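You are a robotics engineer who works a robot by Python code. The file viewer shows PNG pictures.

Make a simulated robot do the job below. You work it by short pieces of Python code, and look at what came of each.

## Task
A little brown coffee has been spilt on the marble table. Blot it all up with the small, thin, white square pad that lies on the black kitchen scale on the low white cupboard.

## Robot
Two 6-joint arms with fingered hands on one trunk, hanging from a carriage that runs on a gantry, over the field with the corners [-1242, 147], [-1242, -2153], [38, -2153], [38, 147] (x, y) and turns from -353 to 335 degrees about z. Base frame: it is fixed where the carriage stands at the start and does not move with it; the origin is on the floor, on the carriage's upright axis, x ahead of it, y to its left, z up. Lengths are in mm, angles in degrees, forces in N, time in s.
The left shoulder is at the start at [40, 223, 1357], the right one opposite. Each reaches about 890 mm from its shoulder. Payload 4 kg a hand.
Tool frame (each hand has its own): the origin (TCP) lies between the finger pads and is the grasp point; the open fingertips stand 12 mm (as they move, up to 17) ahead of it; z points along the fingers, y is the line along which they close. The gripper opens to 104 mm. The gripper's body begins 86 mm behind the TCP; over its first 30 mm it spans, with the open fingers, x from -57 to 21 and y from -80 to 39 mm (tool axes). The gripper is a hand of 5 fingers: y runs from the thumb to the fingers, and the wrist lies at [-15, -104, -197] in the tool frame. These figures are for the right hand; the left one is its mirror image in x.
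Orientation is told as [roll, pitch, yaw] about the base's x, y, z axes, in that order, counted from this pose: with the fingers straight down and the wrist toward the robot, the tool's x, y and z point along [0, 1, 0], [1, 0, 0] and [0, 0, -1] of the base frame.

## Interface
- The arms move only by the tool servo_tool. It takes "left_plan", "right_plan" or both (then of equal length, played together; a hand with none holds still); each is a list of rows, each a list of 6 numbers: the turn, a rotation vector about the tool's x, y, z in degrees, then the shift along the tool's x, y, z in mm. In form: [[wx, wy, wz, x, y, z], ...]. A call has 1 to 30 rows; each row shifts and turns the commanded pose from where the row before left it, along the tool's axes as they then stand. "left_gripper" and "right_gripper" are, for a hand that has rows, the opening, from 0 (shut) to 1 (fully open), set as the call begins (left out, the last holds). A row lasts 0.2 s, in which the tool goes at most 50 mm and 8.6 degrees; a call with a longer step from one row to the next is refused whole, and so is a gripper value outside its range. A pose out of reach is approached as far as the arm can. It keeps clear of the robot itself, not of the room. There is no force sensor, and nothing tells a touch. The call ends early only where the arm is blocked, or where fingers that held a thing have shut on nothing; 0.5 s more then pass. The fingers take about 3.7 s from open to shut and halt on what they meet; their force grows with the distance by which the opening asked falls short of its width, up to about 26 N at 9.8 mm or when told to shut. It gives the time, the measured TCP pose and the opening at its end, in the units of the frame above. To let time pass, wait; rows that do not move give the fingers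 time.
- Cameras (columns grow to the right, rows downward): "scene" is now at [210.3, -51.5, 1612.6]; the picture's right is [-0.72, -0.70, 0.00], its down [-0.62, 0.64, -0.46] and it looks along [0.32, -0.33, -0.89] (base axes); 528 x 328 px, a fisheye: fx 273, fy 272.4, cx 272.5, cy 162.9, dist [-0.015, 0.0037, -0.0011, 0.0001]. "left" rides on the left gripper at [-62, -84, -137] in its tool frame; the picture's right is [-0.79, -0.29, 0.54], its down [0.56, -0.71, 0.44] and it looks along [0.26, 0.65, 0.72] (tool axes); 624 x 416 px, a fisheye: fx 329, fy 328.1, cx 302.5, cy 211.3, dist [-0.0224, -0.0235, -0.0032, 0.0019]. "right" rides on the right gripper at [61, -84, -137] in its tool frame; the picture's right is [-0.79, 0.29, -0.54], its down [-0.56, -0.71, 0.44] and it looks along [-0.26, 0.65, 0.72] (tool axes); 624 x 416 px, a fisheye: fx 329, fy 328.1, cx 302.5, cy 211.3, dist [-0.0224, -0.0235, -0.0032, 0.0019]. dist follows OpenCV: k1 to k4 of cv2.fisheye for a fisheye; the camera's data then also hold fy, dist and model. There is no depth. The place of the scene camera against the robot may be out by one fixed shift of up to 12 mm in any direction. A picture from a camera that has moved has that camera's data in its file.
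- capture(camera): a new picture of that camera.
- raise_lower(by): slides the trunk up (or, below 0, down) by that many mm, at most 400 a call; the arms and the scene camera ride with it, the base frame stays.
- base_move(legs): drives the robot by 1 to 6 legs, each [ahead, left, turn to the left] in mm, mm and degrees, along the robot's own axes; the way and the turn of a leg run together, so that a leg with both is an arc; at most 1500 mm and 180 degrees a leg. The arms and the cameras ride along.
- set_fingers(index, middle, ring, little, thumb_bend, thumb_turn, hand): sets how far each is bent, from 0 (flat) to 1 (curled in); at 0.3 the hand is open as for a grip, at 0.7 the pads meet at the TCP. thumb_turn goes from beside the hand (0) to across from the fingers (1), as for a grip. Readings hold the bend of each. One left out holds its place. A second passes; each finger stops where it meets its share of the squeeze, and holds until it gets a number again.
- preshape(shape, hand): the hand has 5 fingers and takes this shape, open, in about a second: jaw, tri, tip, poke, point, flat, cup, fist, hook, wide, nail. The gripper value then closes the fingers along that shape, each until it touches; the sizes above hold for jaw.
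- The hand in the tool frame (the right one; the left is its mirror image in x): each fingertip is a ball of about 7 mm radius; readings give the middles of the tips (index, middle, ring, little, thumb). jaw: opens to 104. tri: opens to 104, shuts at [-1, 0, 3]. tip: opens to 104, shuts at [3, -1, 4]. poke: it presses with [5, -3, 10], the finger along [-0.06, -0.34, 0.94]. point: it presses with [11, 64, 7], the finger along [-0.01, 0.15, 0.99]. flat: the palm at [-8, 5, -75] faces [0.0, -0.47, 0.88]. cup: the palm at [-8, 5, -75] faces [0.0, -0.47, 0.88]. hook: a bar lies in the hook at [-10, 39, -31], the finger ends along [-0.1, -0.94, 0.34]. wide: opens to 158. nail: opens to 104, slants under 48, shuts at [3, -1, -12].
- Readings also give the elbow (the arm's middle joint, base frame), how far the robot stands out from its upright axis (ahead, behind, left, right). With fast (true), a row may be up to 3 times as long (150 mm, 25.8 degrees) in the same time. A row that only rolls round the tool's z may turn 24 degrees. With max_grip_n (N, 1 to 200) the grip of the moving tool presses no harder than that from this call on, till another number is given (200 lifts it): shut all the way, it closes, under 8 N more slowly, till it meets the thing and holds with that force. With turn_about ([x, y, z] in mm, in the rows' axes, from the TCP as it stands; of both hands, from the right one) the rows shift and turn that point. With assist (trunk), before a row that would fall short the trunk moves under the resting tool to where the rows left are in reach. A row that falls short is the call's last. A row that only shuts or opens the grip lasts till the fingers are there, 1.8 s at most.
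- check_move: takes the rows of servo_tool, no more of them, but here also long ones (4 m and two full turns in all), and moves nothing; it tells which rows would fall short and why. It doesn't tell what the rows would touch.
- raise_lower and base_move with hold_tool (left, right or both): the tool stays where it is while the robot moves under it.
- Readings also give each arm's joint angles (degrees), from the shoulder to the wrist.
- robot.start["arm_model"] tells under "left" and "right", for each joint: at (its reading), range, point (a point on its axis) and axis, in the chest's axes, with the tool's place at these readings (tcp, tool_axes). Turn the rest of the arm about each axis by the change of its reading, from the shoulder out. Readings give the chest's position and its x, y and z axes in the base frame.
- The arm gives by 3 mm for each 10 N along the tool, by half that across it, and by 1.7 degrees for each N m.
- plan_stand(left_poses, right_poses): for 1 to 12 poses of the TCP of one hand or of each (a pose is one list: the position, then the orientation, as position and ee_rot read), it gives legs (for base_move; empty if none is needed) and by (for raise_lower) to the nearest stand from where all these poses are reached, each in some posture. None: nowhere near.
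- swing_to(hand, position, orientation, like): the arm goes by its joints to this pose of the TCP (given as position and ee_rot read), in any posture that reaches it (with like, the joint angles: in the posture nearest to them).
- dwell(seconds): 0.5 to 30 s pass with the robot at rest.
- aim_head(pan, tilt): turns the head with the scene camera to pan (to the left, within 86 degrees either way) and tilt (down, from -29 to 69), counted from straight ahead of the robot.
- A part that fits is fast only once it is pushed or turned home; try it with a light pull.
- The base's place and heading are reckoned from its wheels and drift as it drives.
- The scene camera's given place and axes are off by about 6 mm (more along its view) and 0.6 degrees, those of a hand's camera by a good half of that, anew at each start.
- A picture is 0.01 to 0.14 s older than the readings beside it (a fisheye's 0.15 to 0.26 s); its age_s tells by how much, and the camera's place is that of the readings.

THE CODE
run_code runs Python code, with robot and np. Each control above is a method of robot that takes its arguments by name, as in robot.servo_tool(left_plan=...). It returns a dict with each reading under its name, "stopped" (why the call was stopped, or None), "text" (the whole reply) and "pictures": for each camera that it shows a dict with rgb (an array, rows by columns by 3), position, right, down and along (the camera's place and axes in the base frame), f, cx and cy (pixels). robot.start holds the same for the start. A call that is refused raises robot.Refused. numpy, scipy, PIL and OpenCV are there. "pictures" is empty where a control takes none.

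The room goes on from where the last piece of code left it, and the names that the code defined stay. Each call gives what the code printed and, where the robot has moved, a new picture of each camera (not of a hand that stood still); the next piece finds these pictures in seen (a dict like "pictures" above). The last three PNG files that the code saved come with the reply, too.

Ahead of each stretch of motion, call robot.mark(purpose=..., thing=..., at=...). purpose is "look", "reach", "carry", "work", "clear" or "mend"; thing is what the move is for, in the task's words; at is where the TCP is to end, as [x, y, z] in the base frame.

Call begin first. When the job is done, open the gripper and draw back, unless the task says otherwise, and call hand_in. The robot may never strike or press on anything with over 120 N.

Request:
begin()

```text
The code runs in /workdir/runs/start0.
time_s: 0.0
left_position: [591.5, 424.1, 929.1]
left_ee_rot: [0.0, 0.1, 0.0]
left_grip_width: 103.7
left_shape: jaw
left_bend: [0.3, 0.3, 0.3, 0.3, 0.3, 0.98]
left_fingertips: [[-10.7, 58.1, 2.4], [10.1, 59.2, 4.2], [30.4, 59.5, -0.2], [54.8, 54.8, -17.8], [0.1, -59.8, 1.7]]
left_joint angles: [21.7, 22.2, 0.0, 83.6, 23.0, -68.8, -2.6]
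left_elbow: [184.0, 353.2, 1070.5]
right_position: [279.1, -353.1, 929.1]
right_ee_rot: [0.0, 0.0, 0.1]
right_grip_width: 103.8
right_shape: jaw
right_bend: [0.3, 0.3, 0.3, 0.3, 0.3, 0.98]
right_fingertips: [[10.6, 58.2, 3.4], [-9.5, 59.1, 4.1], [-30.9, 59.3, 0.7], [-55.2, 54.8, -17.9], [0.4, -59.2, 1.4]]
right_joint angles: [-50.1, 48.5, 0.0, 137.8, 2.9, -49.7, 46.6]
right_elbow: [-110.9, -479.0, 1186.2]
trunk travel left (down, up): [-530.0, 270.0]
robot x, y, heading: [-1.1, -2.2, -0.3]
stands out: [668.0, 193.0, 487.0, 562.0]
chest position: [-0.6, -1.5, 1356.7]
chest axes: [[1.0, 0.0, 0.0], [0.0, 1.0, 0.0], [0.0, 0.0, 1.0]]
head pan, tilt: [-45.7, 62.5]
at 0 s; pictures: scene, right, left
```

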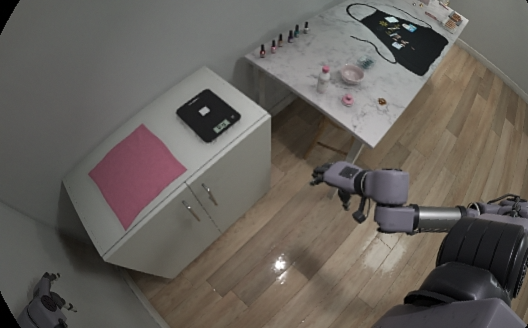

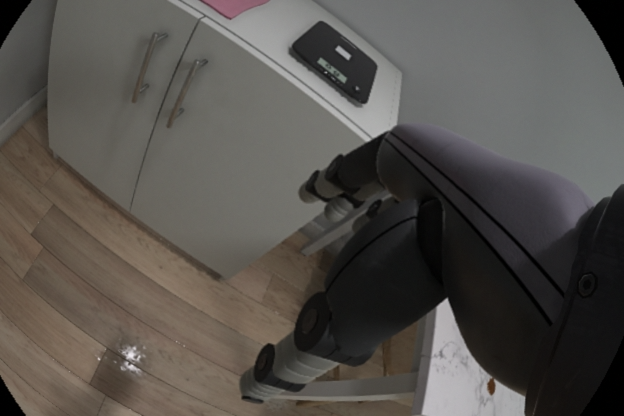

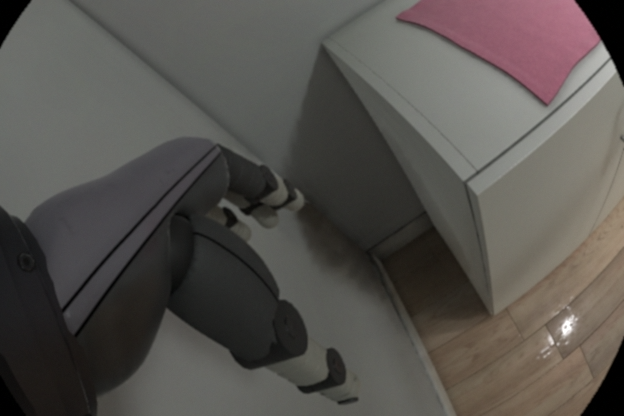

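```python
import numpy as np, cv2, json
from PIL import Image
from scipy.spatial.transform import Rotation as Rot
S=robot.start
print(S.keys())
for k,p in S['pictures'].items():
    print(k,{a:(b if a!='rgb' else b.shape) for a,b in p.items()})
print(S['arm_model'])
def save(p,name,box=None,s=3):
    im=p['rgb'] if isinstance(p,dict) else p
    im=np.asarray(im).astype(np.uint8)
    if box: im=im[box[1]:box[3],box[0]:box[2]]
    im=cv2.resize(im,None,fx=s,fy=s,interpolation=cv2.INTER_CUBIC)
    Image.fromarray(im).save(name)
save(S['pictures']['scene'],'a.png',s=3)
save(S['pictures']['right'],'b.png',s=2.5)
```

```text
dict_keys(['stopped', 'text', 'time_s', 'left_position', 'left_ee_rot', 'left_grip_width', 'left_shape', 'left_bend', 'left_fingertips', 'left_joint angles', 'left_elbow', 'right_position', 'right_ee_rot', 'right_grip_width', 'right_shape', 'right_bend', 'right_fingertips', 'right_joint angles', 'right_elbow', 'trunk travel left (down, up)', 'robot x, y, heading', 'stands out', 'chest position', 'chest axes', 'head pan, tilt', 'pictures', 'arm_model'])
scene {'position': array([ 210.3,  -51.5, 1612.6]), 'right': array([-0.716 , -0.6981,  0.    ]), 'down': array([-0.6192,  0.6351, -0.4618]), 'along': array([ 0.3223, -0.3306, -0.887 ]), 'f': 273.0, 'cx': 272.5, 'cy': 162.9, 'fy': 272.4, 'dist': array([-0.015 ,  0.0037, -0.0011,  0.0001]), 'model': 'fisheye', 'age_s': 0.185, 'rgb': (328, 528, 3)}
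right {'position': array([ 194.7, -291.3, 1067.2]), 'right': array([ 0.2903, -0.7882,  0.5428]), 'down': array([-0.7054, -0.5595, -0.4352]), 'along': array([ 0.6466, -0.2566, -0.7183]), 'f': 329.0, 'cx': 302.5, 'cy': 211.3, 'fy': 328.1, 'dist': array([-0.0224, -0.0235, -0.0032,  0.0019]), 'model': 'fisheye', 'age_s': 0.244, 'rgb': (416, 624, 3)}
left {'position': array([ 507.2,  362.4, 1067.1]), 'right': array([-0.2895, -0.7881, -0.5432]), 'down': array([-0.7049,  0.5594, -0.436 ]), 'along': array([ 0.6475,  0.2566, -0.7175]), 'f': 329.0, 'cx': 302.5, 'cy': 211.3, 'fy': 328.1, 'dist': array([-0.0224, -0.0235, -0.0032,  0.0019]), 'model': 'fisheye', 'age_s': 0.248, 'rgb': (416, 624, 3)}
{'left': {'at': [21.7, 22.18, 0.0, 83.6, 22.98, -68.79, -2.59], 'range': [[-66.0, 170.0], [-23.0, 147.0], [0.0, 0.0], [2.0, 144.0], [-164.0, 164.0], [-115.0, 115.0], [-172.0, 172.0]], 'point': [[40.0, 152.4, 0.0], [40.0, 223.0, 0.0], [75.3, 262.0, -88.8], [185.9, 352.9, -284.9], [288.1, 368.4, -285.2], [487.8, 439.8, -229.8], [520.9, 439.8, -273.7]], 'axis': [[0.0, -1.0, 0.0], [0.9291, 0.0, 0.3697], [0.0, 0.0, 0.0], [0.1396, -0.926, -0.3508], [-0.9615, -0.042, -0.2716], [0.0361, -0.999, 0.0269], [-0.6018, -0.0002, 0.7986]], 'slides': [False, False, False, False, False, False, False], 'tcp': [592.3, 424.8, -427.1], 'tool_axes': [[0.0, 1.0, 0.0003], [1.0, 0.0, 0.0], [0.0, 0.0003, -1.0]]}, 'right': {'at': [-50.07, 48.5, 0.0, 137.8, 2.93, -49.75, 46.56], 'range': [[-66.0, 170.0], [-23.0, 147.0], [0.0, 0.0], [2.0, 144.0], [-164.0, 164.0], [-115.0, 115.0], [-172.0, 172.0]], 'point': [[40.0, -152.3, 0.0], [40.0, -223.0, 0.0], [-12.5, -300.3, -43.9], [-115.5, -480.7, -169.6], [-31.6, -441.1, -215.2], [174.4, -367.6, -229.9], [207.5, -367.5, -273.8]], 'axis': [[0.0, -1.0, 0.0], [-0.6419, 0.0, 0.7668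], [0.0, 0.0, 0.0], [0.5743, -0.6627, 0.4807], [0.8076, 0.5548, -0.2], [0.5804, -0.6875, 0.4365], [0.6017, 0.0009, -0.7987]], 'slides': [False, False, False, False, False, False, False], 'tcp': [278.8, -352.4, -427.1], 'tool_axes': [[-0.0007, 1.0, 0.0006], [1.0, 0.0007, -0.0001], [-0.0001, 0.0006, -1.0]]}}
at 0 s; pictures: a.png, b.png
```

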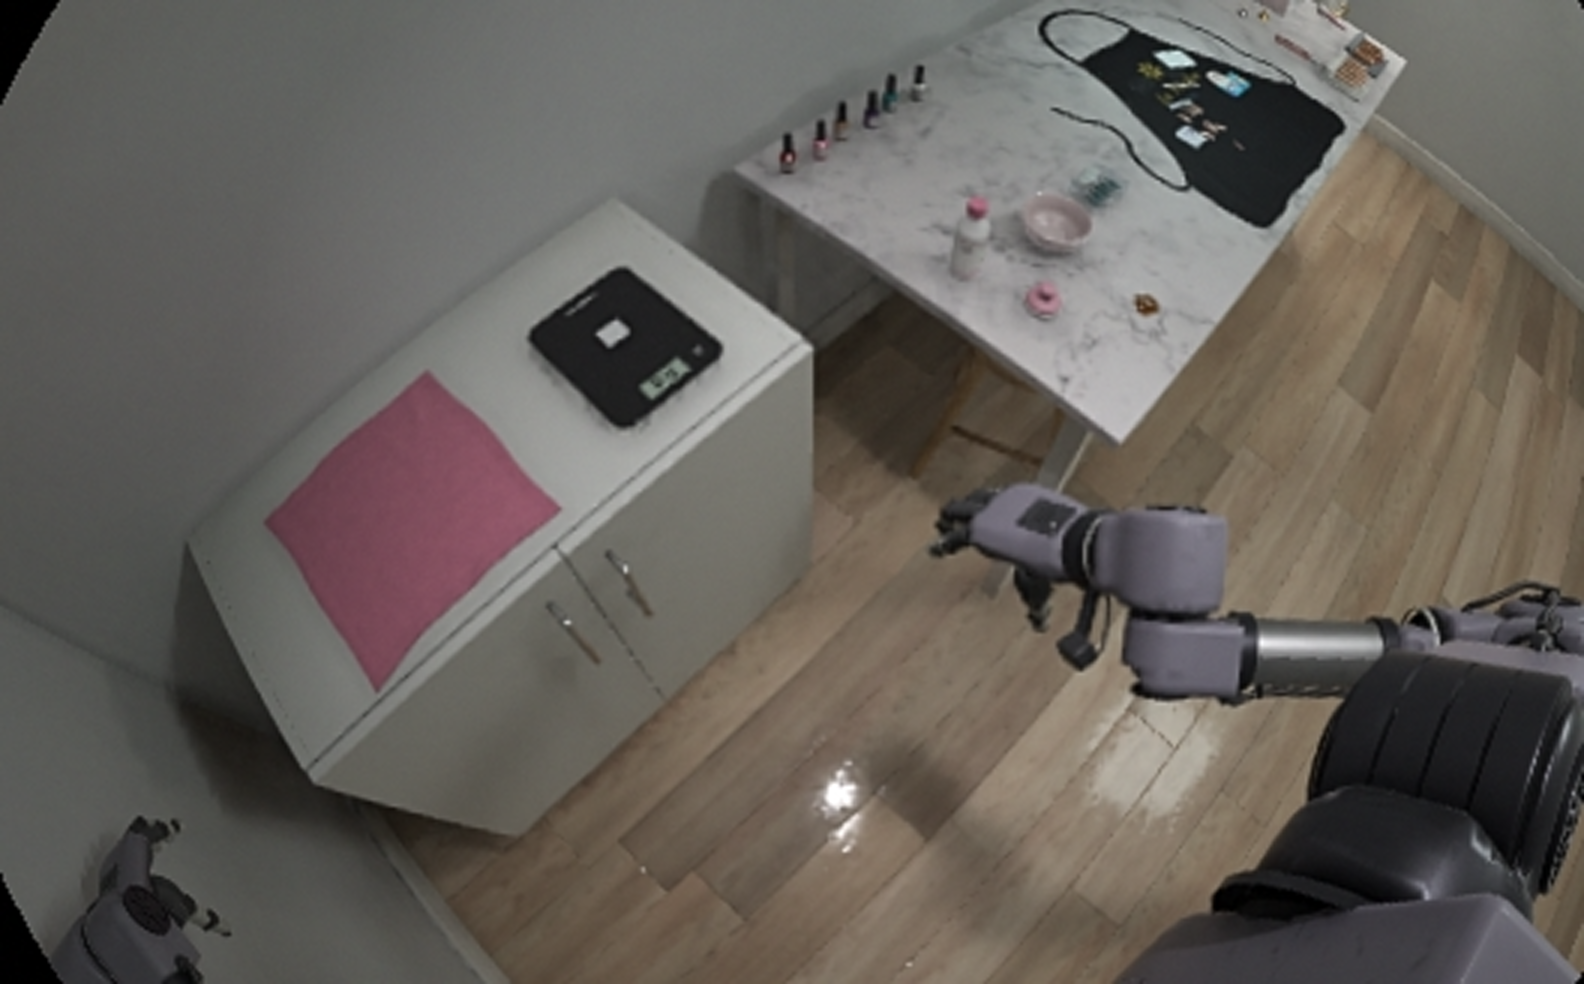

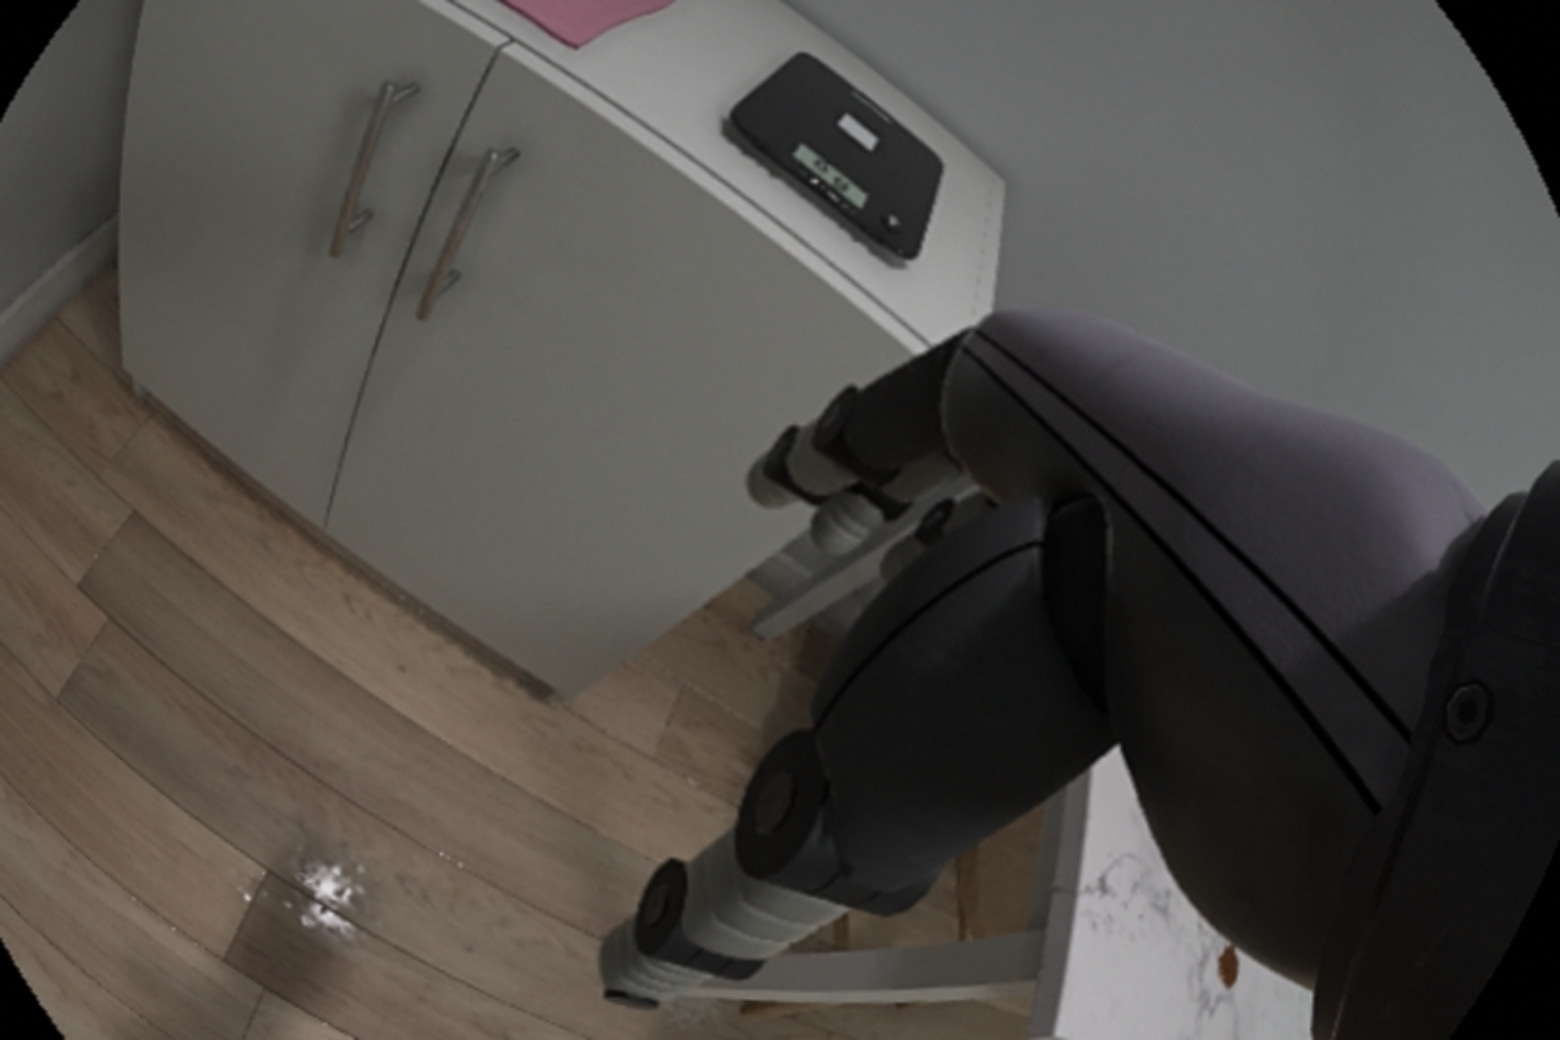

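```python
def ray(p,u,v):
    K=np.array([[p['f'],0,p['cx']],[0,p['fy'],p['cy']],[0,0,1.]])
    x=(u-p['cx'])/p['f']; y=(v-p['cy'])/p['fy']
    td=np.hypot(x,y); k=p['dist']; t=td
    for _ in range(30):
        f=t*(1+k[0]*t**2+k[1]*t**4+k[2]*t**6+k[3]*t**8)-td
        d=1+3*k[0]*t**2+5*k[1]*t**4+7*k[2]*t**6+9*k[3]*t**8
        t-=f/d
    s=np.sin(t)/max(td,1e-9)
    d=x*s*np.array(p['right'])+y*s*np.array(p['down'])+np.cos(t)*np.array(p['along'])
    return np.array(p['position'],float),d/np.linalg.norm(d)
def proj(p,X):
    d=np.array(X,float)-p['position']
    x,y,z=d@p['right'],d@p['down'],d@p['along']
    r=np.hypot(x,y); t=np.arctan2(r,z); k=p['dist']
    td=t*(1+k[0]*t**2+k[1]*t**4+k[2]*t**6+k[3]*t**8)
    return np.stack([p['cx']+p['f']*td*x/r,p['cy']+p['fy']*td*y/r],-1)
def tri(*obs):
    A=np.zeros((3,3));b=np.zeros(3);R=[]
    for p,u,v in obs:
        o,d=ray(p,u,v);M=np.eye(3)-np.outer(d,d);A+=M;b+=M@o;R.append((o,M))
    X=np.linalg.solve(A,b)
    return X.round(1),[round(float(np.linalg.norm(M@(X-o))),1) for o,M in R]
def onz(p,u,v,z):
    o,d=ray(p,u,v); return (o+d*(z-o[2])/d[2]).round(1)
def avg(cam,n=6):
    ps=[robot.capture(camera=cam)['pictures'][cam] for _ in range(n)]
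    p=dict(ps[-1]); p['rgb']=np.mean([q['rgb'] for q in ps],0); return p
sc0=avg('scene');r0=avg('right')
save(sc0,'a.png',(165,80,255,150),12)
save(r0,'b.png',(280,10,400,110),9)
save(sc0,'c.png',(330,70,420,155),12)
```

```text
at 0 s; pictures: a.png, b.png, c.png
```

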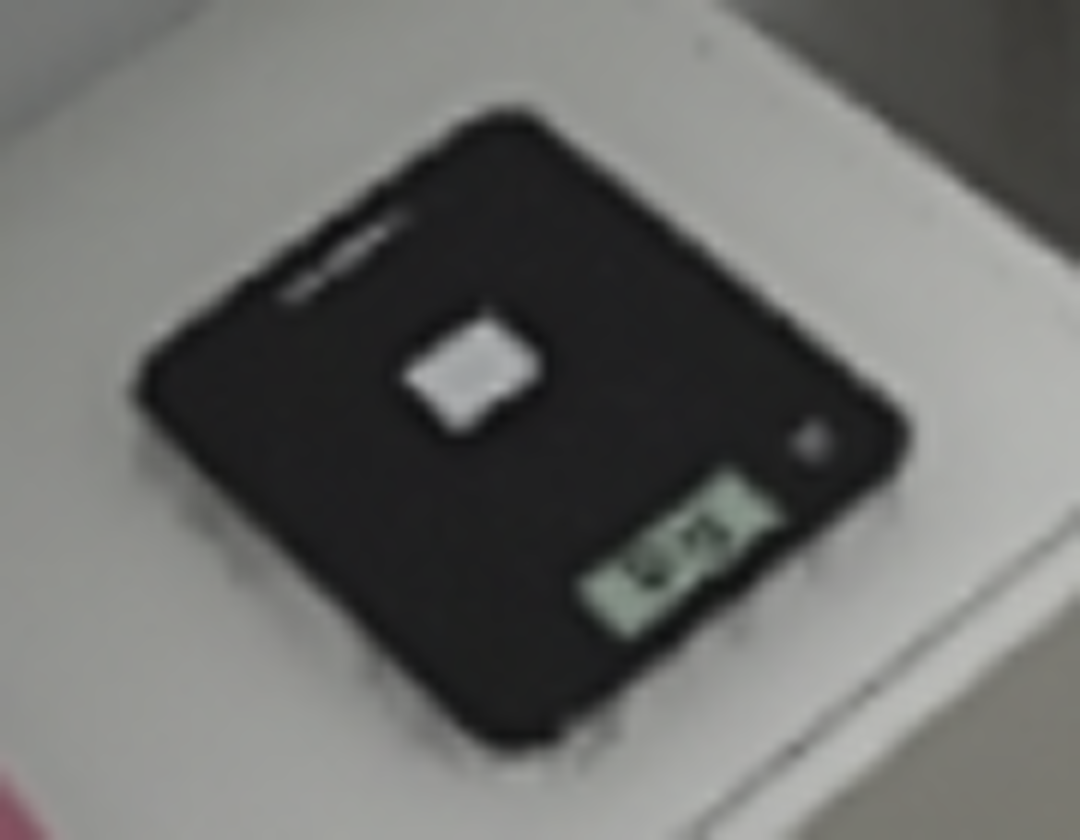

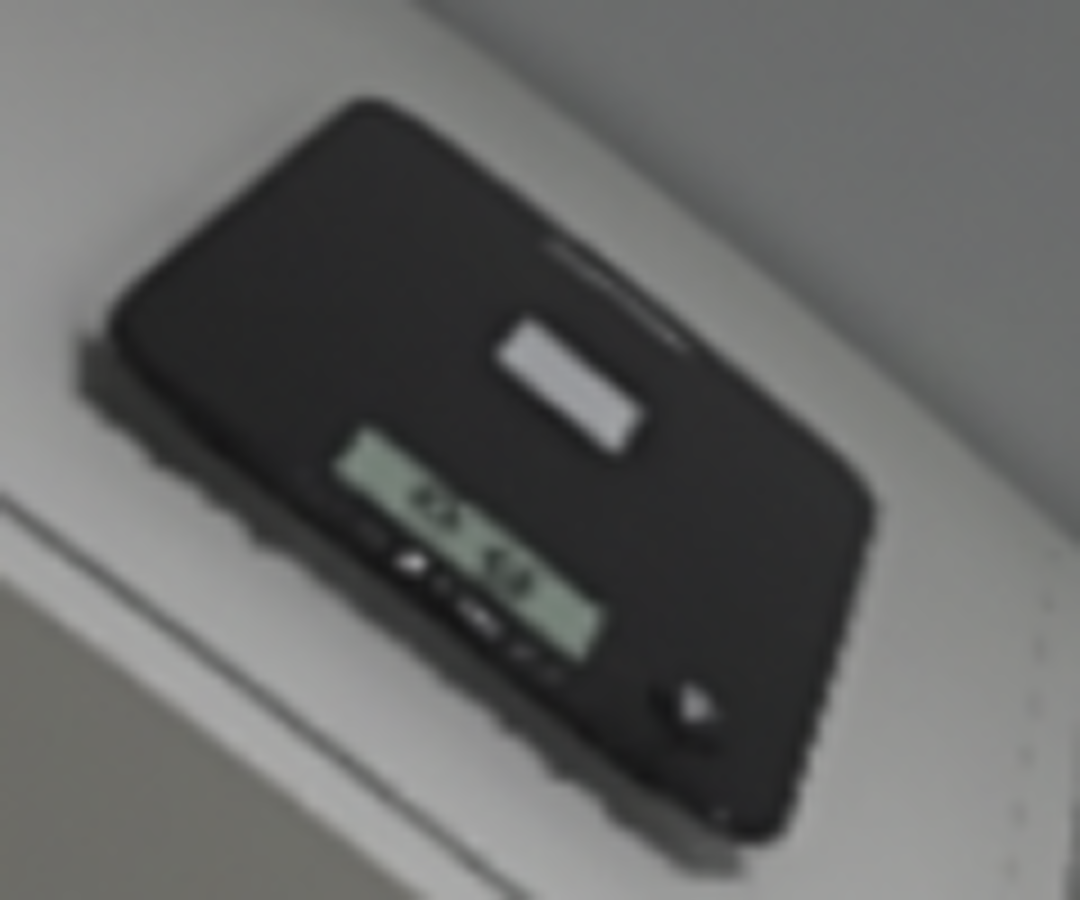

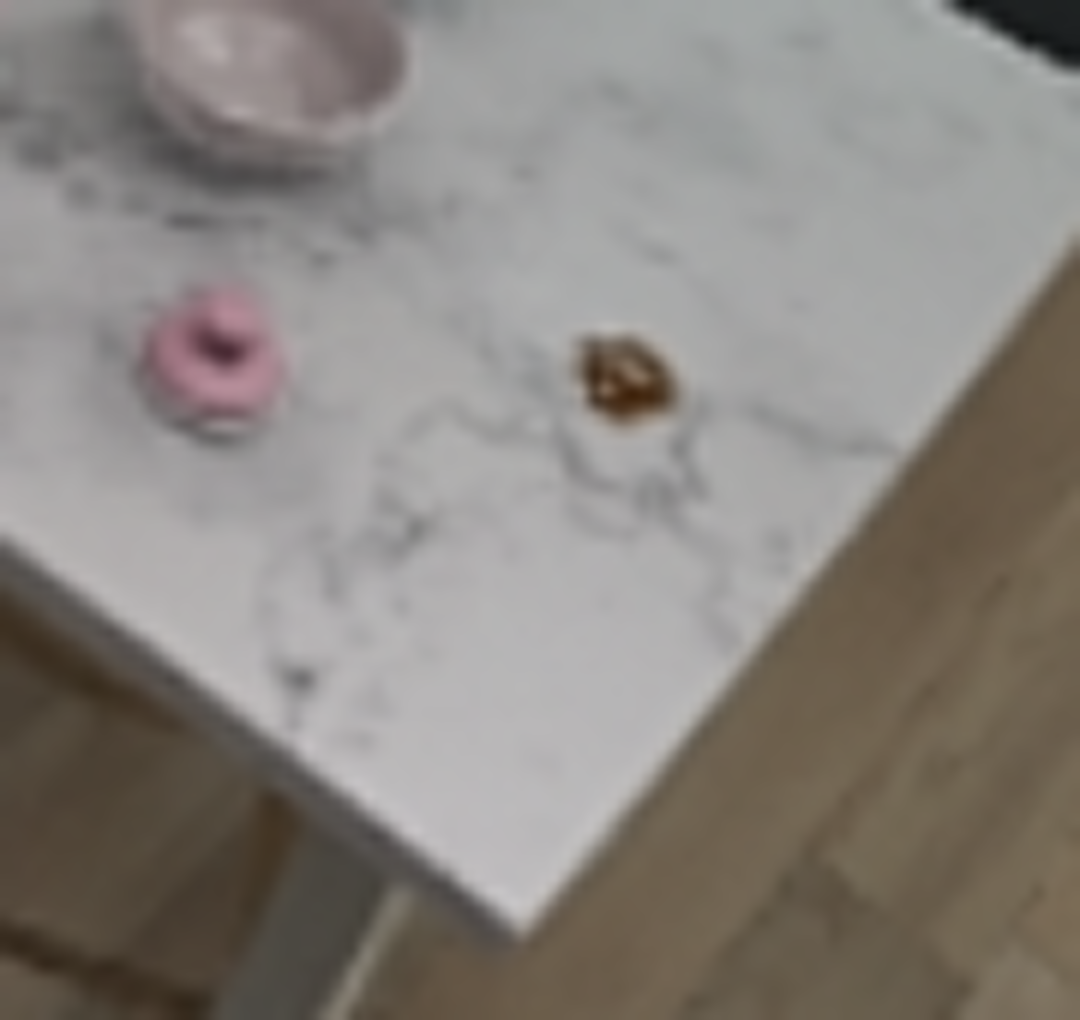

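```python
def z2(box,s): return lambda u,v:(box[0]+(u+.5)/s-.5,box[1]+(v+.5)/s-.5)
A=z2((165,80),12);B=z2((280,10),9);C=z2((330,70),12);F=z2((0,0),3);G=z2((0,0),2.5)
pairs={'padBL':((397,375),(528,315)),'padBR':((490,308),(648,410)),'padFR':((550,368),(620,458)),'padFL':((457,440),(492,356)),
'dispBL':((572,587),(366,423)),'dispBR':((733,466),(608,612)),'dispFR':((786,518),(584,664)),'dispFL':((626,643),(328,466)),'btn':((812,440),(692,703))}
for k,(a,b) in pairs.items(): print(k,tri((sc0,*A(*a)),(r0,*B(*b))))
print('spill',tri((sc0,*C(625,380)),(r0,*G(1228,966))))
print('cloth corner',tri((sc0,*F(561,510)),(r0,*G(577,47))))
print('cup back right',tri((sc0,*F(615,198)),(r0,*G(1005,180))))
print('door gap top',tri((sc0,*F(562,553)),(r0,*G(503,47))))
for z in (740,760,780):
  print(z,[onz(sc0,*F(*q),z) for q in [(1120,443),(735,170),(1405,62),(1146,304),(1044,308),(965,272),(1055,240)]])
for q in [(310,775),(812,348),(615,198),(188,542)]: print(onz(sc0,*F(*q),790))
```

```text
padBL (array([ 863.4, -311.9,  814.6]), [1.6, 1.6])
padBR (array([ 861.2, -348.6,  815.8]), [0.8, 0.8])
padFR (array([ 827.8, -347.9,  814.2]), [1.5, 1.5])
padFL (array([ 827.9, -310.2,  814. ]), [2.3, 2.3])
dispBL (array([ 755.3, -298.6,  814.2]), [1.0, 1.0])
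dispBR (array([ 752.6, -361.5,  815.6]), [0.7, 0.7])
dispFR (array([ 726.3, -361. ,  814.8]), [1.6, 1.6])
dispFL (array([ 727.5, -297.6,  813.9]), [1.4, 1.4])
btn (array([ 741.7, -384.9,  816.5]), [1.1, 1.1])
spill (array([ 389.3, -931.3,  750.5]), [4.8, 4.8])
cloth corner (array([ 698.5, -131.4,  801.2]), [1.7, 1.7])
cup back right (array([1070.3, -497.8,  798.3]), [1.7, 1.7])
door gap top (array([658.1, -98.2, 793.7]), [0.1, 0.1])
740 [array([ 294. , -700.4,  740. ]), array([1034.6, -702.5,  740. ]), array([  300.4, -2453.1,   740. ]), array([ 396.3, -940.7,  740. ]), array([ 501.4, -811.9,  740. ]), array([ 624.6, -782. ,  740. ]), array([ 570. , -943.1,  740. ])]
760 [array([ 292.1, -685.5,  760. ]), array([1015.7, -687.6,  760. ]), array([  298.3, -2398.1,   760. ]), array([ 392.1, -920.3,  760. ]), array([ 494.8, -794.5,  760. ]), array([ 615.1, -765.2,  760. ]), array([ 561.7, -922.7,  760. ])]
780 [array([ 290.1, -670.6,  780. ]), array([ 996.8, -672.7,  780. ]), array([  296.2, -2343. ,   780. ]), array([ 387.8, -900. ,  780. ]), array([ 488.1, -777.1,  780. ]), array([ 605.6, -748.5,  780. ]), array([ 553.5, -902.2,  780. ])]
[666.9 306.3 790. ]
[ 655.8 -496.7  790. ]
[1078.5 -500.4  790. ]
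[1078.2  311.2  790. ]
at 0 s; pictures: none, as the robot has not moved
```

```python
from scipy.optimize import least_squares
R0=np.array([[0,1,0],[1,0,0],[0,0,-1.]]).T
def Rof(rpy): return Rot.from_euler('xyz',rpy,degrees=True).as_matrix()@R0
AM=S['arm_model']
def fk(q,h='left'):
    m=AM[h];R=np.eye(3);t=np.zeros(3);pts=[]
    for i in range(7):
        p=np.array(m['point'][i]);pts.append(R@p+t)
        a=np.array(m['axis'][i])
        if not a.any(): continue
        Ri=Rot.from_rotvec(a/np.linalg.norm(a)*np.radians(q[i]-m['at'][i])).as_matrix()
        t=t+R@(p-Ri@p);R=R@Ri
    return R@np.array(m['tcp'])+t,R@np.array(m['tool_axes']).T,pts
def ik(P,rpy,base,cz,h='left'):
    Rb=Rot.from_euler('z',base[2],degrees=True).as_matrix();o=np.array([base[0],base[1],cz])
    Pc=Rb.T@(np.array(P)-o);Rc=Rb.T@Rof(rpy);idx=[0,1,3,4,5,6];rg=np.array(AM[h]['range'])[idx]
    def f(x):
        q=np.zeros(7);q[idx]=x;p,R,_=fk(q,h)
        return np.r_[p-Pc,200*Rot.from_matrix(R@Rc.T).as_rotvec()]
    s=least_squares(f,np.array(AM[h]['at'])[idx],bounds=(rg[:,0],rg[:,1]))
    q=np.zeros(7);q[idx]=s.x
    return q.round(0),round(np.linalg.norm(s.fun),1),(Rb@fk(q,h)[2][3]+o).round(0)
print(robot.plan_stand(left_poses=[[845,-330,810,0,0,0],[392,-931,745,0,0,-60]])['text'])
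print(robot.plan_stand(right_poses=[[845,-330,810,0,0,0],[392,-931,745,0,0,-60]])['text'])
for base in [(30,-350,-35),(30,-400,-45),(30,-450,-40),(30,-300,-55),(30,-450,-55)]:
  for cz in (1357,1280,1200):
    print(base,cz,ik([845,-330,808],[0,0,0],base,cz),ik([392,-931,745],[0,0,-70],base,cz))
l0=avg('left')
print([onz(l0,*q,0) for q in [(372,257),(440,415)]], onz(sc0,*F(500,984),0))
for z in (860,880,900): print(onz(sc0,*F(977,204),z))
```

```text
legs: [[-75.0, -450.0, 0.0], [0.0, 0.0, -60.0]]
by: -200.0
legs: [[0.0, -300.0, 0.0], [0.0, 0.0, 60.0]]
by: -500.0
(30, -350, -35) 1357 (array([ 50.,  14.,   0.,   8., -17., -25.,  41.]), np.float64(6.3), array([ 463., -283., 1166.])) (array([  46.,  -23.,    0.,    3.,  155.,    1., -172.]), np.float64(129.3), array([ 319., -444., 1161.]))
(30, -350, -35) 1280 (array([ 39.,  15.,   0.,  45.,  -6., -52.,  31.]), np.float64(0.0), array([ 434., -249., 1042.])) (array([  51.,  -23.,    0.,    2.,  160.,    5., -172.]), np.float64(116.6), array([ 332., -453., 1106.]))
(30, -350, -35) 1200 (array([ 39.,  17.,   0.,  60.,  -3., -67.,  28.]), np.float64(0.0), array([ 437., -238.,  962.])) (array([ 60., -23.,   0.,   2.,  73., -26., -82.]), np.float64(141.0), array([ 350., -466., 1067.]))
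(30, -400, -45) 1357 (array([ 24.,  29.,   0.,  44.,   6., -41.,  36.]), np.float64(0.0), array([ 441., -261., 1095.])) (array([ 45., -23.,   0.,   9.,  12., -15., -27.]), np.float64(68.2), array([ 296., -540., 1156.]))
(30, -400, -45) 1280 (array([ 19.,  34.,   0.,  65.,  10., -57.,  38.]), np.float64(0.0), array([ 438., -219., 1020.])) (array([ 55., -23.,   0.,   3.,  16., -22., -26.]), np.float64(58.7), array([ 317., -562., 1125.]))
(30, -400, -45) 1200 (array([ 18.,  40.,   0.,  78.,  15., -69.,  40.]), np.float64(0.0), array([ 451., -192.,  959.])) (array([ 64., -23.,   0.,   2.,  18., -34., -22.]), np.float64(69.5), array([ 332., -576., 1089.]))
(30, -450, -40) 1357 (array([ 29.,  28.,   0.,  39.,   8., -38.,  28.]), np.float64(0.0), array([ 440., -294., 1105.])) (array([ 48., -23.,   0.,   2.,  41., -11., -58.]), np.float64(61.7), array([ 314., -572., 1168.]))
(30, -450, -40) 1280 (array([ 22.,  33.,   0.,  61.,  12., -55.,  31.]), np.float64(0.0), array([ 429., -252., 1024.])) (array([ 55., -23.,   0.,   2.,  29., -25., -41.]), np.float64(68.7), array([ 330., -586., 1124.]))
(30, -450, -40) 1200 (array([ 22.,  38.,   0.,  75.,  16., -68.,  33.]), np.float64(0.0), array([ 438., -226.,  959.])) (array([ 64., -23.,   0.,   2.,  27., -39., -33.]), np.float64(88.4), array([ 345., -599., 1086.]))
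(30, -300, -55) 1357 (array([ 20.,  31.,   0.,  48.,   2., -45.,  49.]), np.float64(0.0), array([ 455., -208., 1090.])) (array([ 46., -21.,   0.,   2., -67., -10.,  58.]), np.float64(95.9), array([ 282., -481., 1155.]))
(30, -300, -55) 1280 (array([ 14.,  37.,   0.,  68.,   8., -60.,  50.]), np.float64(0.0), array([ 461., -165., 1022.])) (array([ 53., -23.,   0.,   2., -45., -16.,  38.]), np.float64(57.4), array([ 281., -503., 1112.]))
(30, -300, -55) 1200 (array([ 13.,  44.,   0.,  81.,  15., -72.,  52.]), np.float64(0.0), array([ 480., -136.,  966.])) (array([ 61., -23.,   0.,   5., -15., -27.,  11.]), np.float64(36.1), array([ 293., -522., 1075.]))
(30, -450, -55) 1357 (array([ -1.,  45.,   0.,  57.,  21., -38.,  49.]), np.float64(0.0), array([ 452., -236., 1115.])) (array([ 32., -20.,   0.,  29., -26., -27.,   9.]), np.float64(0.0), array([ 250., -583., 1098.]))
(30, -450, -55) 1280 (array([-13.,  58.,   0.,  75.,  28., -45.,  61.]), np.float64(0.0), array([ 467., -177., 1096.])) (array([ 25., -23.,   0.,  56., -17., -47.,  -4.]), np.float64(8.0), array([ 219., -566., 1007.]))
(30, -450, -55) 1200 (array([-36.,  84.,   0.,  86.,  39., -39.,  84.]), np.float64(9.6), array([ 517., -160., 1151.])) (array([ 27., -23.,   0.,  70., -10., -64., -10.]), np.float64(27.7), array([ 223., -571.,  931.]))
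[array([1083.4,  559.8,    0. ]), array([452.9, 582.5,   0. ])] [477.8 572.    0. ]
[ 635.9 -796.8  860. ]
[ 624.6 -777.   880. ]
[ 613.3 -757.2  900. ]
at 0 s; pictures: scene
```

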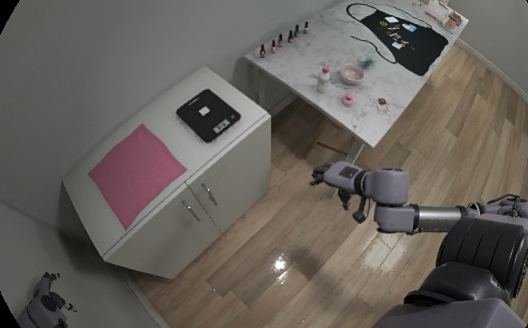

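```python
def leg(dx,dy,th,h0=0):
    a=np.radians(th);k=np.sinc(a/2/np.pi)
    v=Rot.from_euler('z',-(h0+th/2),degrees=True).apply([dx,dy,0])/k
    return [float(v[0]),float(v[1]),float(th)]
print(ik([845,-330,808],[0,0,0],(10,-250,-48),1290),leg(10,-248,-48))
robot.mark(purpose='reach',thing='white square pad',at=[720,-405,929])
r=robot.base_move(legs=[leg(10,-248,-48)]);print(r['text'])
robot.mark(purpose='look',thing='white square pad',at=r['left_position'])
r=robot.aim_head(pan=35,tilt=52)
```

```text
(array([ 39.,  21.,   0.,  39.,  -7., -50.,  42.]), np.float64(0.0), array([ 446., -213., 1060.])) [113.29017391682251, -229.1339953805898, -48.0]
time_s: 2.9
left_position: [719.9, -405.7, 929.3]
left_ee_rot: [0.0, 0.0, -48.1]
left_grip_width: 103.7
left_shape: jaw
left_bend: [0.3, 0.3, 0.3, 0.3, 0.3, 0.98]
left_fingertips: [[-10.7, 58.1, 2.4], [10.1, 59.2, 4.2], [30.4, 59.5, -0.2], [54.8, 54.8, -17.8], [0.1, -59.8, 1.7]]
left_joint angles: [21.7, 22.2, 0.0, 83.6, 23.0, -68.8, -2.6]
left_elbow: [395.5, -153.6, 1073.4]
right_position: [-68.6, -693.4, 929.0]
right_ee_rot: [-0.1, 0.0, -48.0]
right_grip_width: 103.8
right_shape: jaw
right_bend: [0.3, 0.3, 0.3, 0.3, 0.3, 0.98]
right_fingertips: [[10.6, 58.2, 3.4], [-9.5, 59.1, 4.1], [-30.9, 59.3, 0.7], [-55.2, 54.8, -17.9], [0.4, -59.2, 1.4]]
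right_joint angles: [-50.1, 48.5, 0.0, 137.8, 2.9, -49.7, 46.5]
right_elbow: [-425.5, -486.6, 1188.5]
trunk travel left (down, up): [-530.0, 270.0]
robot x, y, heading: [7.6, -247.8, -48.2]
stands out: [668.0, 193.0, 487.0, 562.0]
chest position: [8.8, -250.8, 1356.2]
chest axes: [[0.668, -0.7442, 0.0], [0.7442, 0.668, -0.0001], [0.0001, 0.0001, 1.0]]
head pan, tilt: [-45.7, 62.5]
at 5 s; pictures: scene, right, left
```

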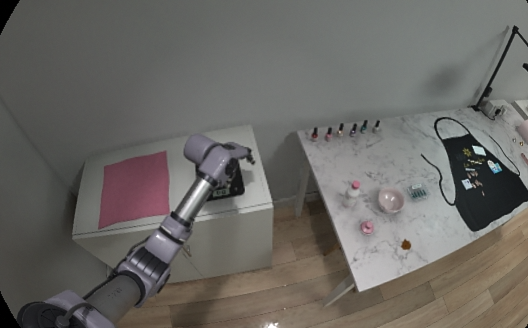

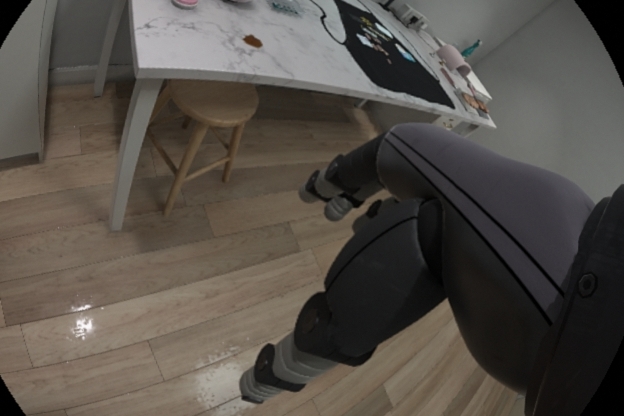

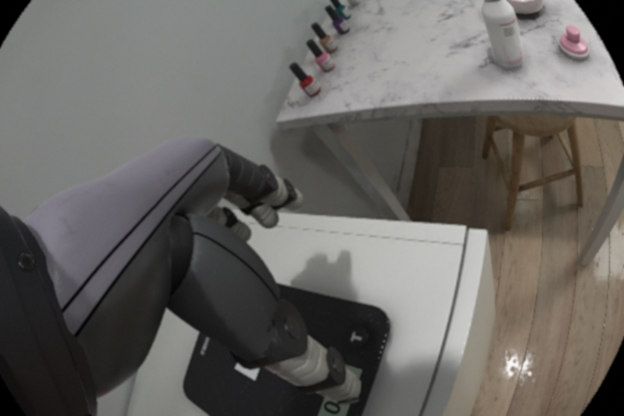

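```python
sc1=avg('scene');r1=avg('right');l1=avg('left')
print(proj(l1,[845,-330,815]),proj(l1,[741.7,-384.9,816.5]))
save(l1,'a.png',(170,270,410,416),6)
save(r1,'b.png',(120,0,320,100),7)
save(sc1,'c.png',(340,170,460,300),8)
```

```text
[244.24359876 356.87805572] [348.07115686 335.89122279]
at 5 s; pictures: a.png, b.png, c.png
```

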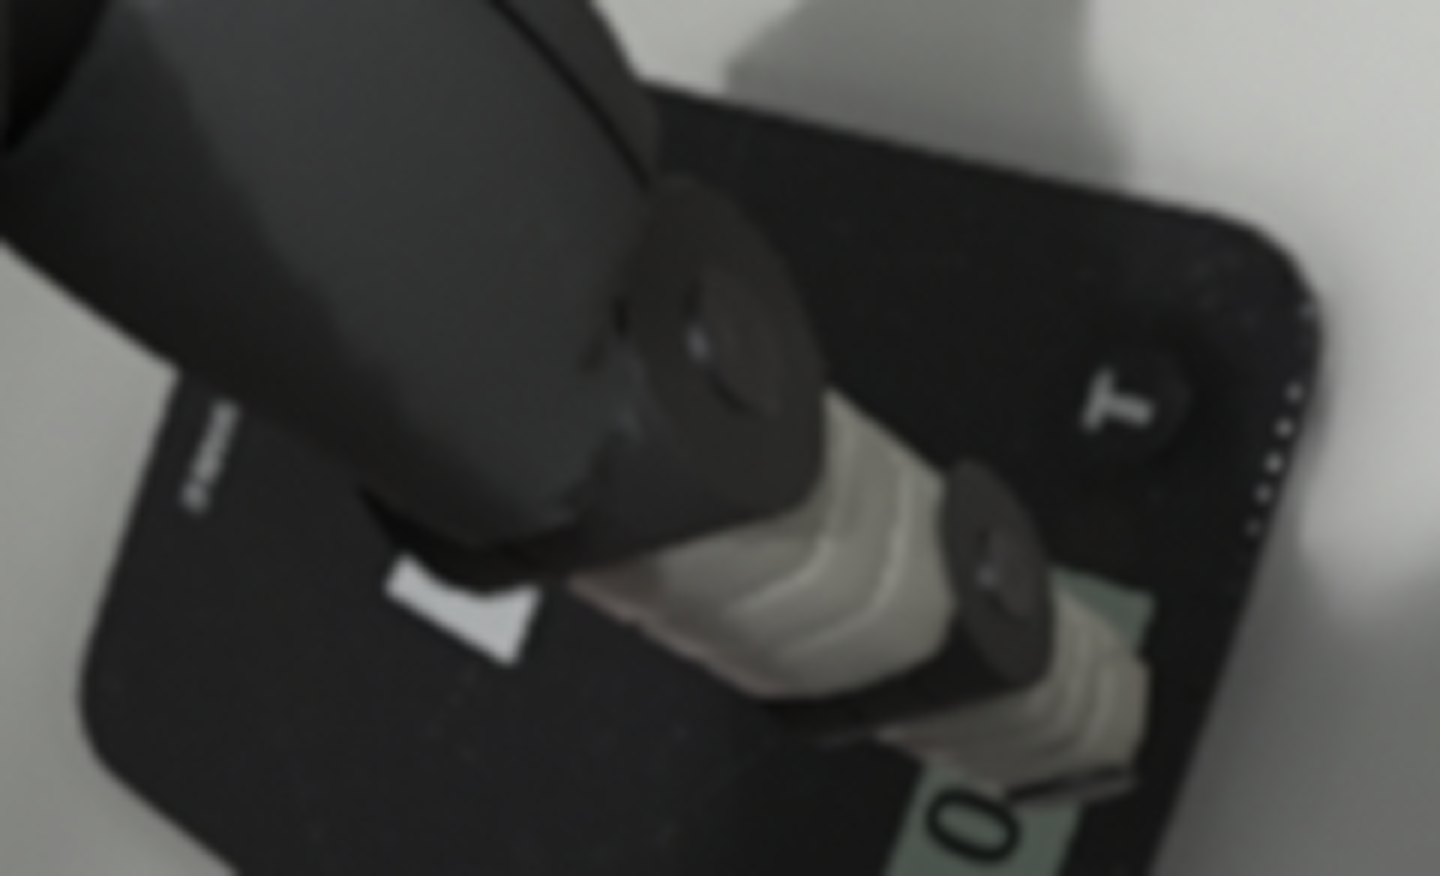

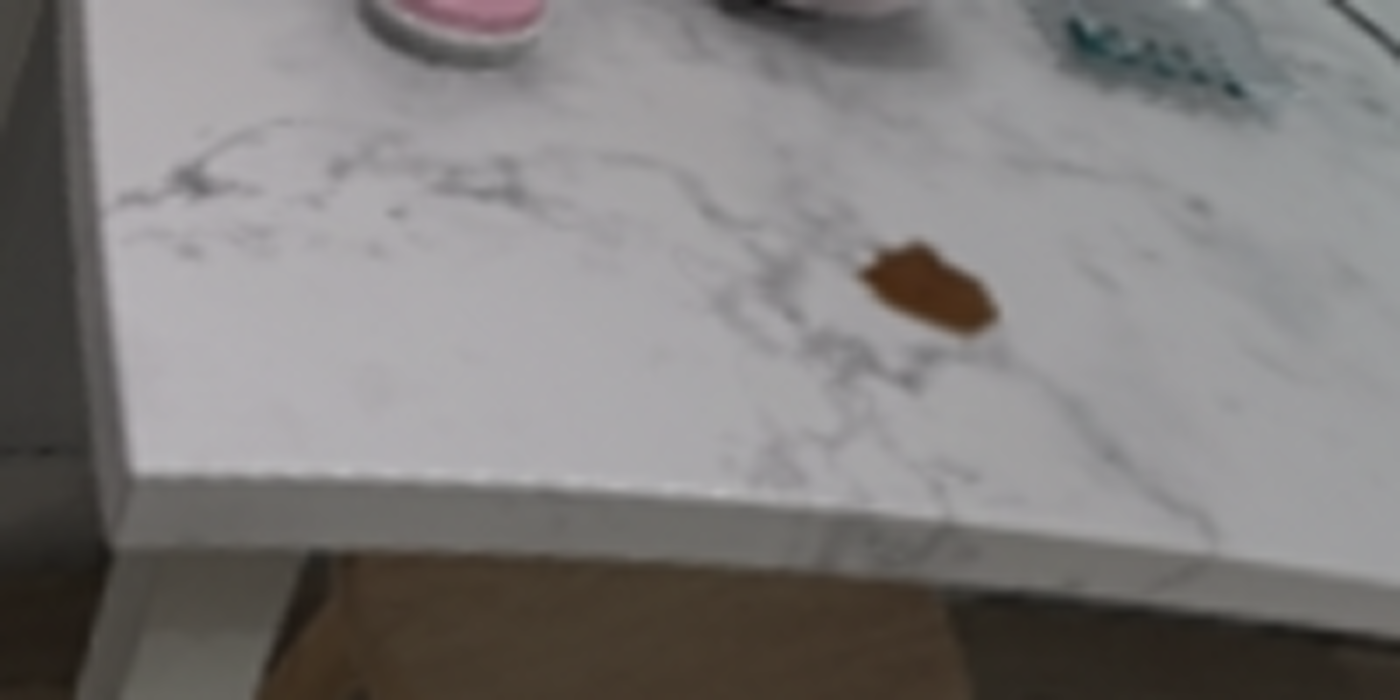

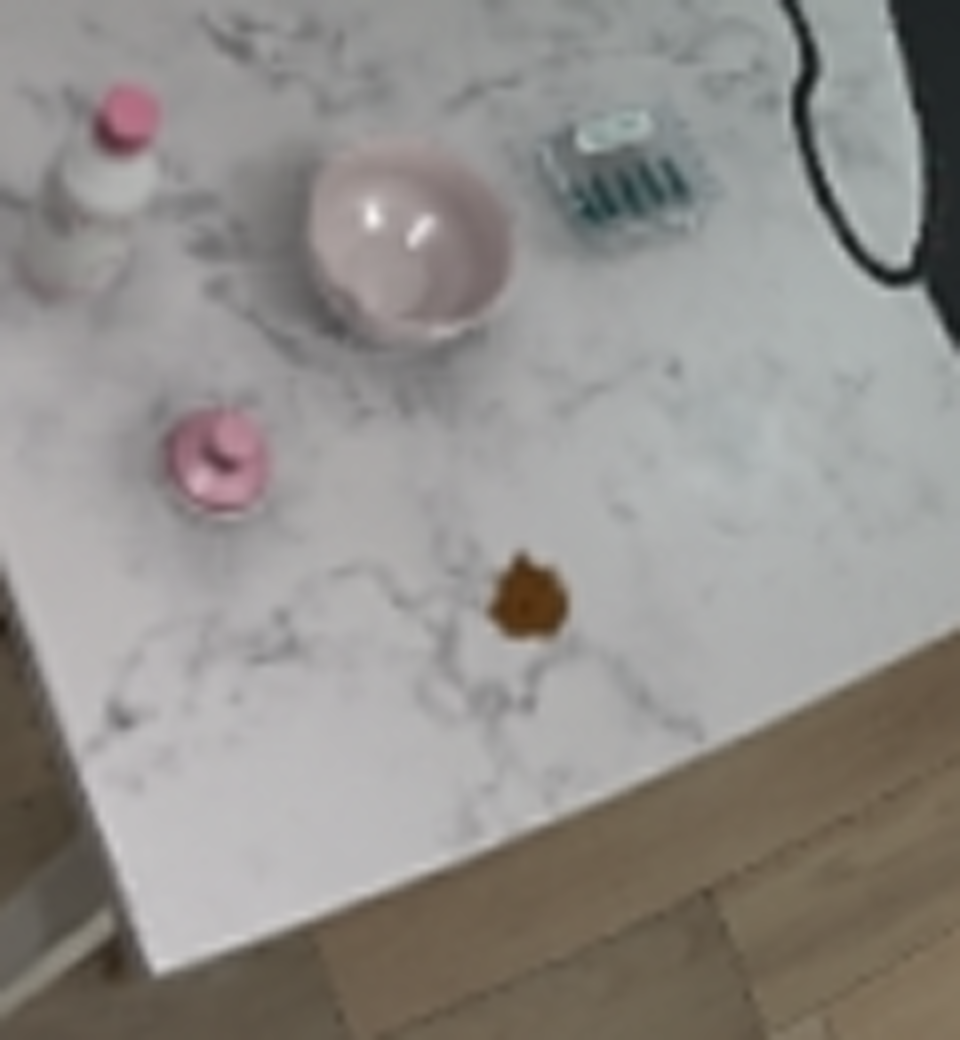

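```python
A1=z2((170,270),6);B1=z2((120,0),7);C1=z2((340,170),8)
for z in (810,815,820,825): print(z,onz(l1,*A1(382,590),z),onz(l1,*A1(515,667),z),onz(l1,*A1(1120,405),z+2),onz(l1,*A1(1157,594),z))
print('spill',tri((sc1,*C1(529,601)),(r1,*B1(930,290))),'corner',tri((sc1,*C1(156,976)),(r1,*B1(132,476))))
print('speck',tri((sc1,*C1(122,716)),(r1,*B1(193,180))))
print([onz(sc1,*C1(*q),750) for q in [(488,606),(570,602),(523,553),(530,640)]])
print('bottle top',[onz(sc1,*C1(131,112),z) for z in (860,880,900)])
def state(r):
    global cur
    cur=r
    print('t',r['time_s'],'stop',r['stopped'],'pos',r['left_position'],'rot',r['left_ee_rot'],'w',r['left_grip_width'],'\n tips',r['left_fingertips'],'bend',r['left_bend'],'\n q',r['left_joint angles'],'chest',r['chest position'])
def rows(P0,Ra,way):
    out=[];P=np.array(P0,float);R=Ra
    for P1,R1,n in way:
        P1=np.array(P1,float);rv=Rot.from_matrix(R.T@R1).as_rotvec()/n;d=(P1-P)/n
        for i in range(n):
            out.append([float(x) for x in np.r_[np.degrees(rv),R.T@d]]);R=R@Rot.from_rotvec(rv).as_matrix()
        P=P1
    return out
state(r)
pl=rows(r['left_position'],Rof(r['left_ee_rot']),[([835,-322,860],Rof([0,0,0]),8)])
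print(robot.check_move(left_plan=pl)['text'])
pl=rows(r['left_position'],Rof(r['left_ee_rot']),[([835,-322,860],Rof([0,0,0]),8),([840,-322,808],Rof([0,0,0]),3)])
print(robot.check_move(left_plan=pl)['text'])
```

```text
810 [ 859.2 -311.7  810. ] [ 825.  -311.2  810. ] [ 736.2 -385.8  812. ] [ 722.6 -361.4  810. ]
815 [ 854.5 -313.2  815. ] [ 821.  -312.7  815. ] [ 733.9 -385.8  817. ] [ 720.6 -361.8  815. ]
820 [ 849.8 -314.6  820. ] [ 816.9 -314.1  820. ] [ 731.6 -385.8  822. ] [ 718.5 -362.3  820. ]
825 [ 845.  -316.1  825. ] [ 812.9 -315.6  825. ] [ 729.2 -385.9  827. ] [ 716.5 -362.8  825. ]
spill (array([ 384.8, -932.1,  753.2]), [2.5, 2.5]) corner (array([ 283.5, -698. ,  753.9]), [1.6, 1.6])
speck (array([ 396.6, -722.4,  755.3]), [1.9, 1.9])
[array([ 390.8, -909.9,  750. ]), array([ 378.3, -951.8,  750. ]), array([ 409. , -939.1,  750. ]), array([ 368.2, -923.3,  750. ])]
bottle top [array([ 627.2, -786.9,  860. ]), array([ 616.1, -776.6,  880. ]), array([ 604.9, -766.2,  900. ])]
t 4.9 stop None pos [719.9, -406.0, 929.4] rot [0.0, 0.0, -48.1] w 103.7 
 tips [[-10.7, 58.1, 2.4], [10.1, 59.2, 4.2], [30.4, 59.5, -0.2], [54.8, 54.8, -17.8], [0.1, -59.8, 1.7]] bend [0.3, 0.3, 0.3, 0.3, 0.3, 0.98] 
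 q [21.7, 22.2, 0.0, 83.6, 23.0, -68.8, -2.6] chest [8.8, -250.9, 1356.2]
every row is in reach
left fingertips at the last pose, as now bent (base frame): [[893.0, -334.0, 857.0], [894.0, -313.0, 856.0], [894.0, -292.0, 860.0], [890.0, -268.0, 878.0], [776.0, -323.0, 858.0]]
left hand would fall short: row 11 (row 11: the arm is stretched; short by 9.0 mm and 0.0 degrees; the last pose is in reach with the trunk moved by -100.0 mm; with assist the robot looks for a place from which the rows are in reach)
left fingertips at the last pose, as now bent (base frame): [[899.0, -334.0, 805.0], [900.0, -313.0, 804.0], [900.0, -292.0, 808.0], [896.0, -268.0, 826.0], [782.0, -323.0, 806.0]]
at 5 s; pictures: scene
```

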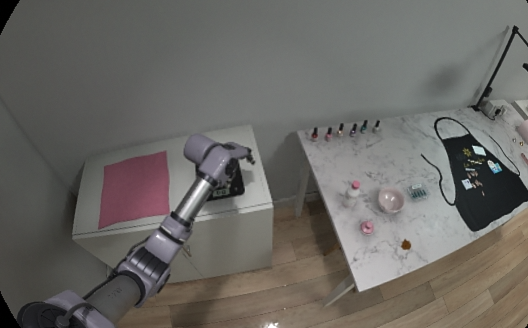

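```python
robot.mark(purpose='reach',thing='white square pad',at=[839,-327,925])
r=robot.preshape(shape='nail',hand='left');state(r)
cmdP=np.array(r['left_position']);cmdR=Rof(r['left_ee_rot'])
def go(way,**kw):
    global cmdP,cmdR
    way=[(P,Rof(o),n) for P,o,n in way]
    r=robot.servo_tool(left_plan=rows(cmdP,cmdR,way),**kw)
    cmdP=np.array(way[-1][0],float);cmdR=way[-1][1]
    state(r);return r
r=go([([839,-327,925],[0,0,0],9)],left_gripper=0.45)
```

```text
t 5.8 stop None pos [719.9, -405.9, 929.4] rot [0.0, 0.0, -48.1] w 99.0 
 tips [[-11.6, 56.6, 3.1], [9.4, -3.0, -45.9], [26.2, -6.1, -48.6], [42.1, -9.8, -56.8], [0.1, -59.8, 1.7]] bend [0.32, 0.92, 0.91, 0.93, 0.3, 0.98] 
 q [21.7, 22.2, 0.0, 83.6, 23.0, -68.8, -2.6] chest [8.8, -250.9, 1356.2]
t 8.1 stop None pos [839.9, -327.6, 925.2] rot [-0.1, 0.3, 0.1] w 46.7 
 tips [[-9.5, 29.8, -10.7], [9.7, -3.9, -47.1], [26.4, -7.1, -55.5], [42.2, -10.3, -61.9], [-0.7, -30.6, -13.4]] bend [0.61, 0.93, 0.95, 0.96, 0.39, 1.0] 
 q [35.7, 23.7, 0.0, 53.8, -3.3, -62.0, 39.8] chest [8.7, -250.8, 1356.2]
at 8 s; pictures: scene, left
```

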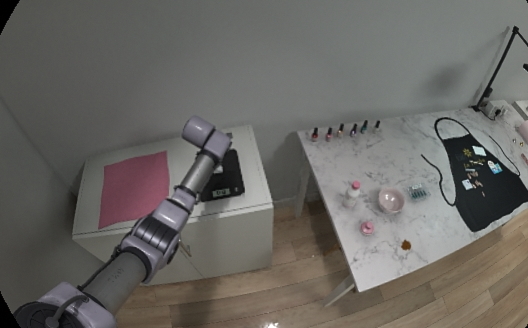

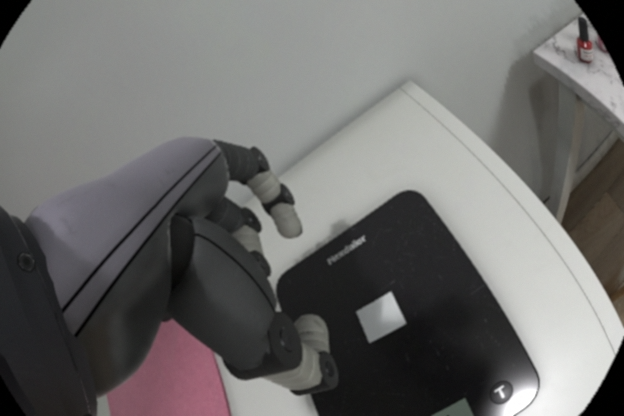

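```python
l2=avg('left')
save(l2,'a.png',(340,275,430,360),12)
save(l2,'b.png',(420,355,540,416),10)
save(l2,'c.png',(240,170,380,400),5)
def tipsW(r): return np.array(r['left_position'])+np.array(r['left_fingertips'])@Rof(r['left_ee_rot']).T
print(tipsW(cur),proj(l2,tipsW(cur)))
```

```text
[[ 869.77220558 -337.02918807  935.7603857 ]
 [ 836.22951077 -317.82420113  972.30277343]
 [ 833.04421633 -301.11509974  980.690254  ]
 [ 829.85003511 -285.30950453  987.07933579]
 [ 809.37181507 -328.32989435  938.76123811]] [[291.37466321 217.513069  ]
 [228.07377287 263.47400279]
 [188.71388665 281.85270157]
 [156.53867524 299.38179166]
 [309.2216998  323.99354734]]
at 8 s; pictures: a.png, b.png, c.png
```

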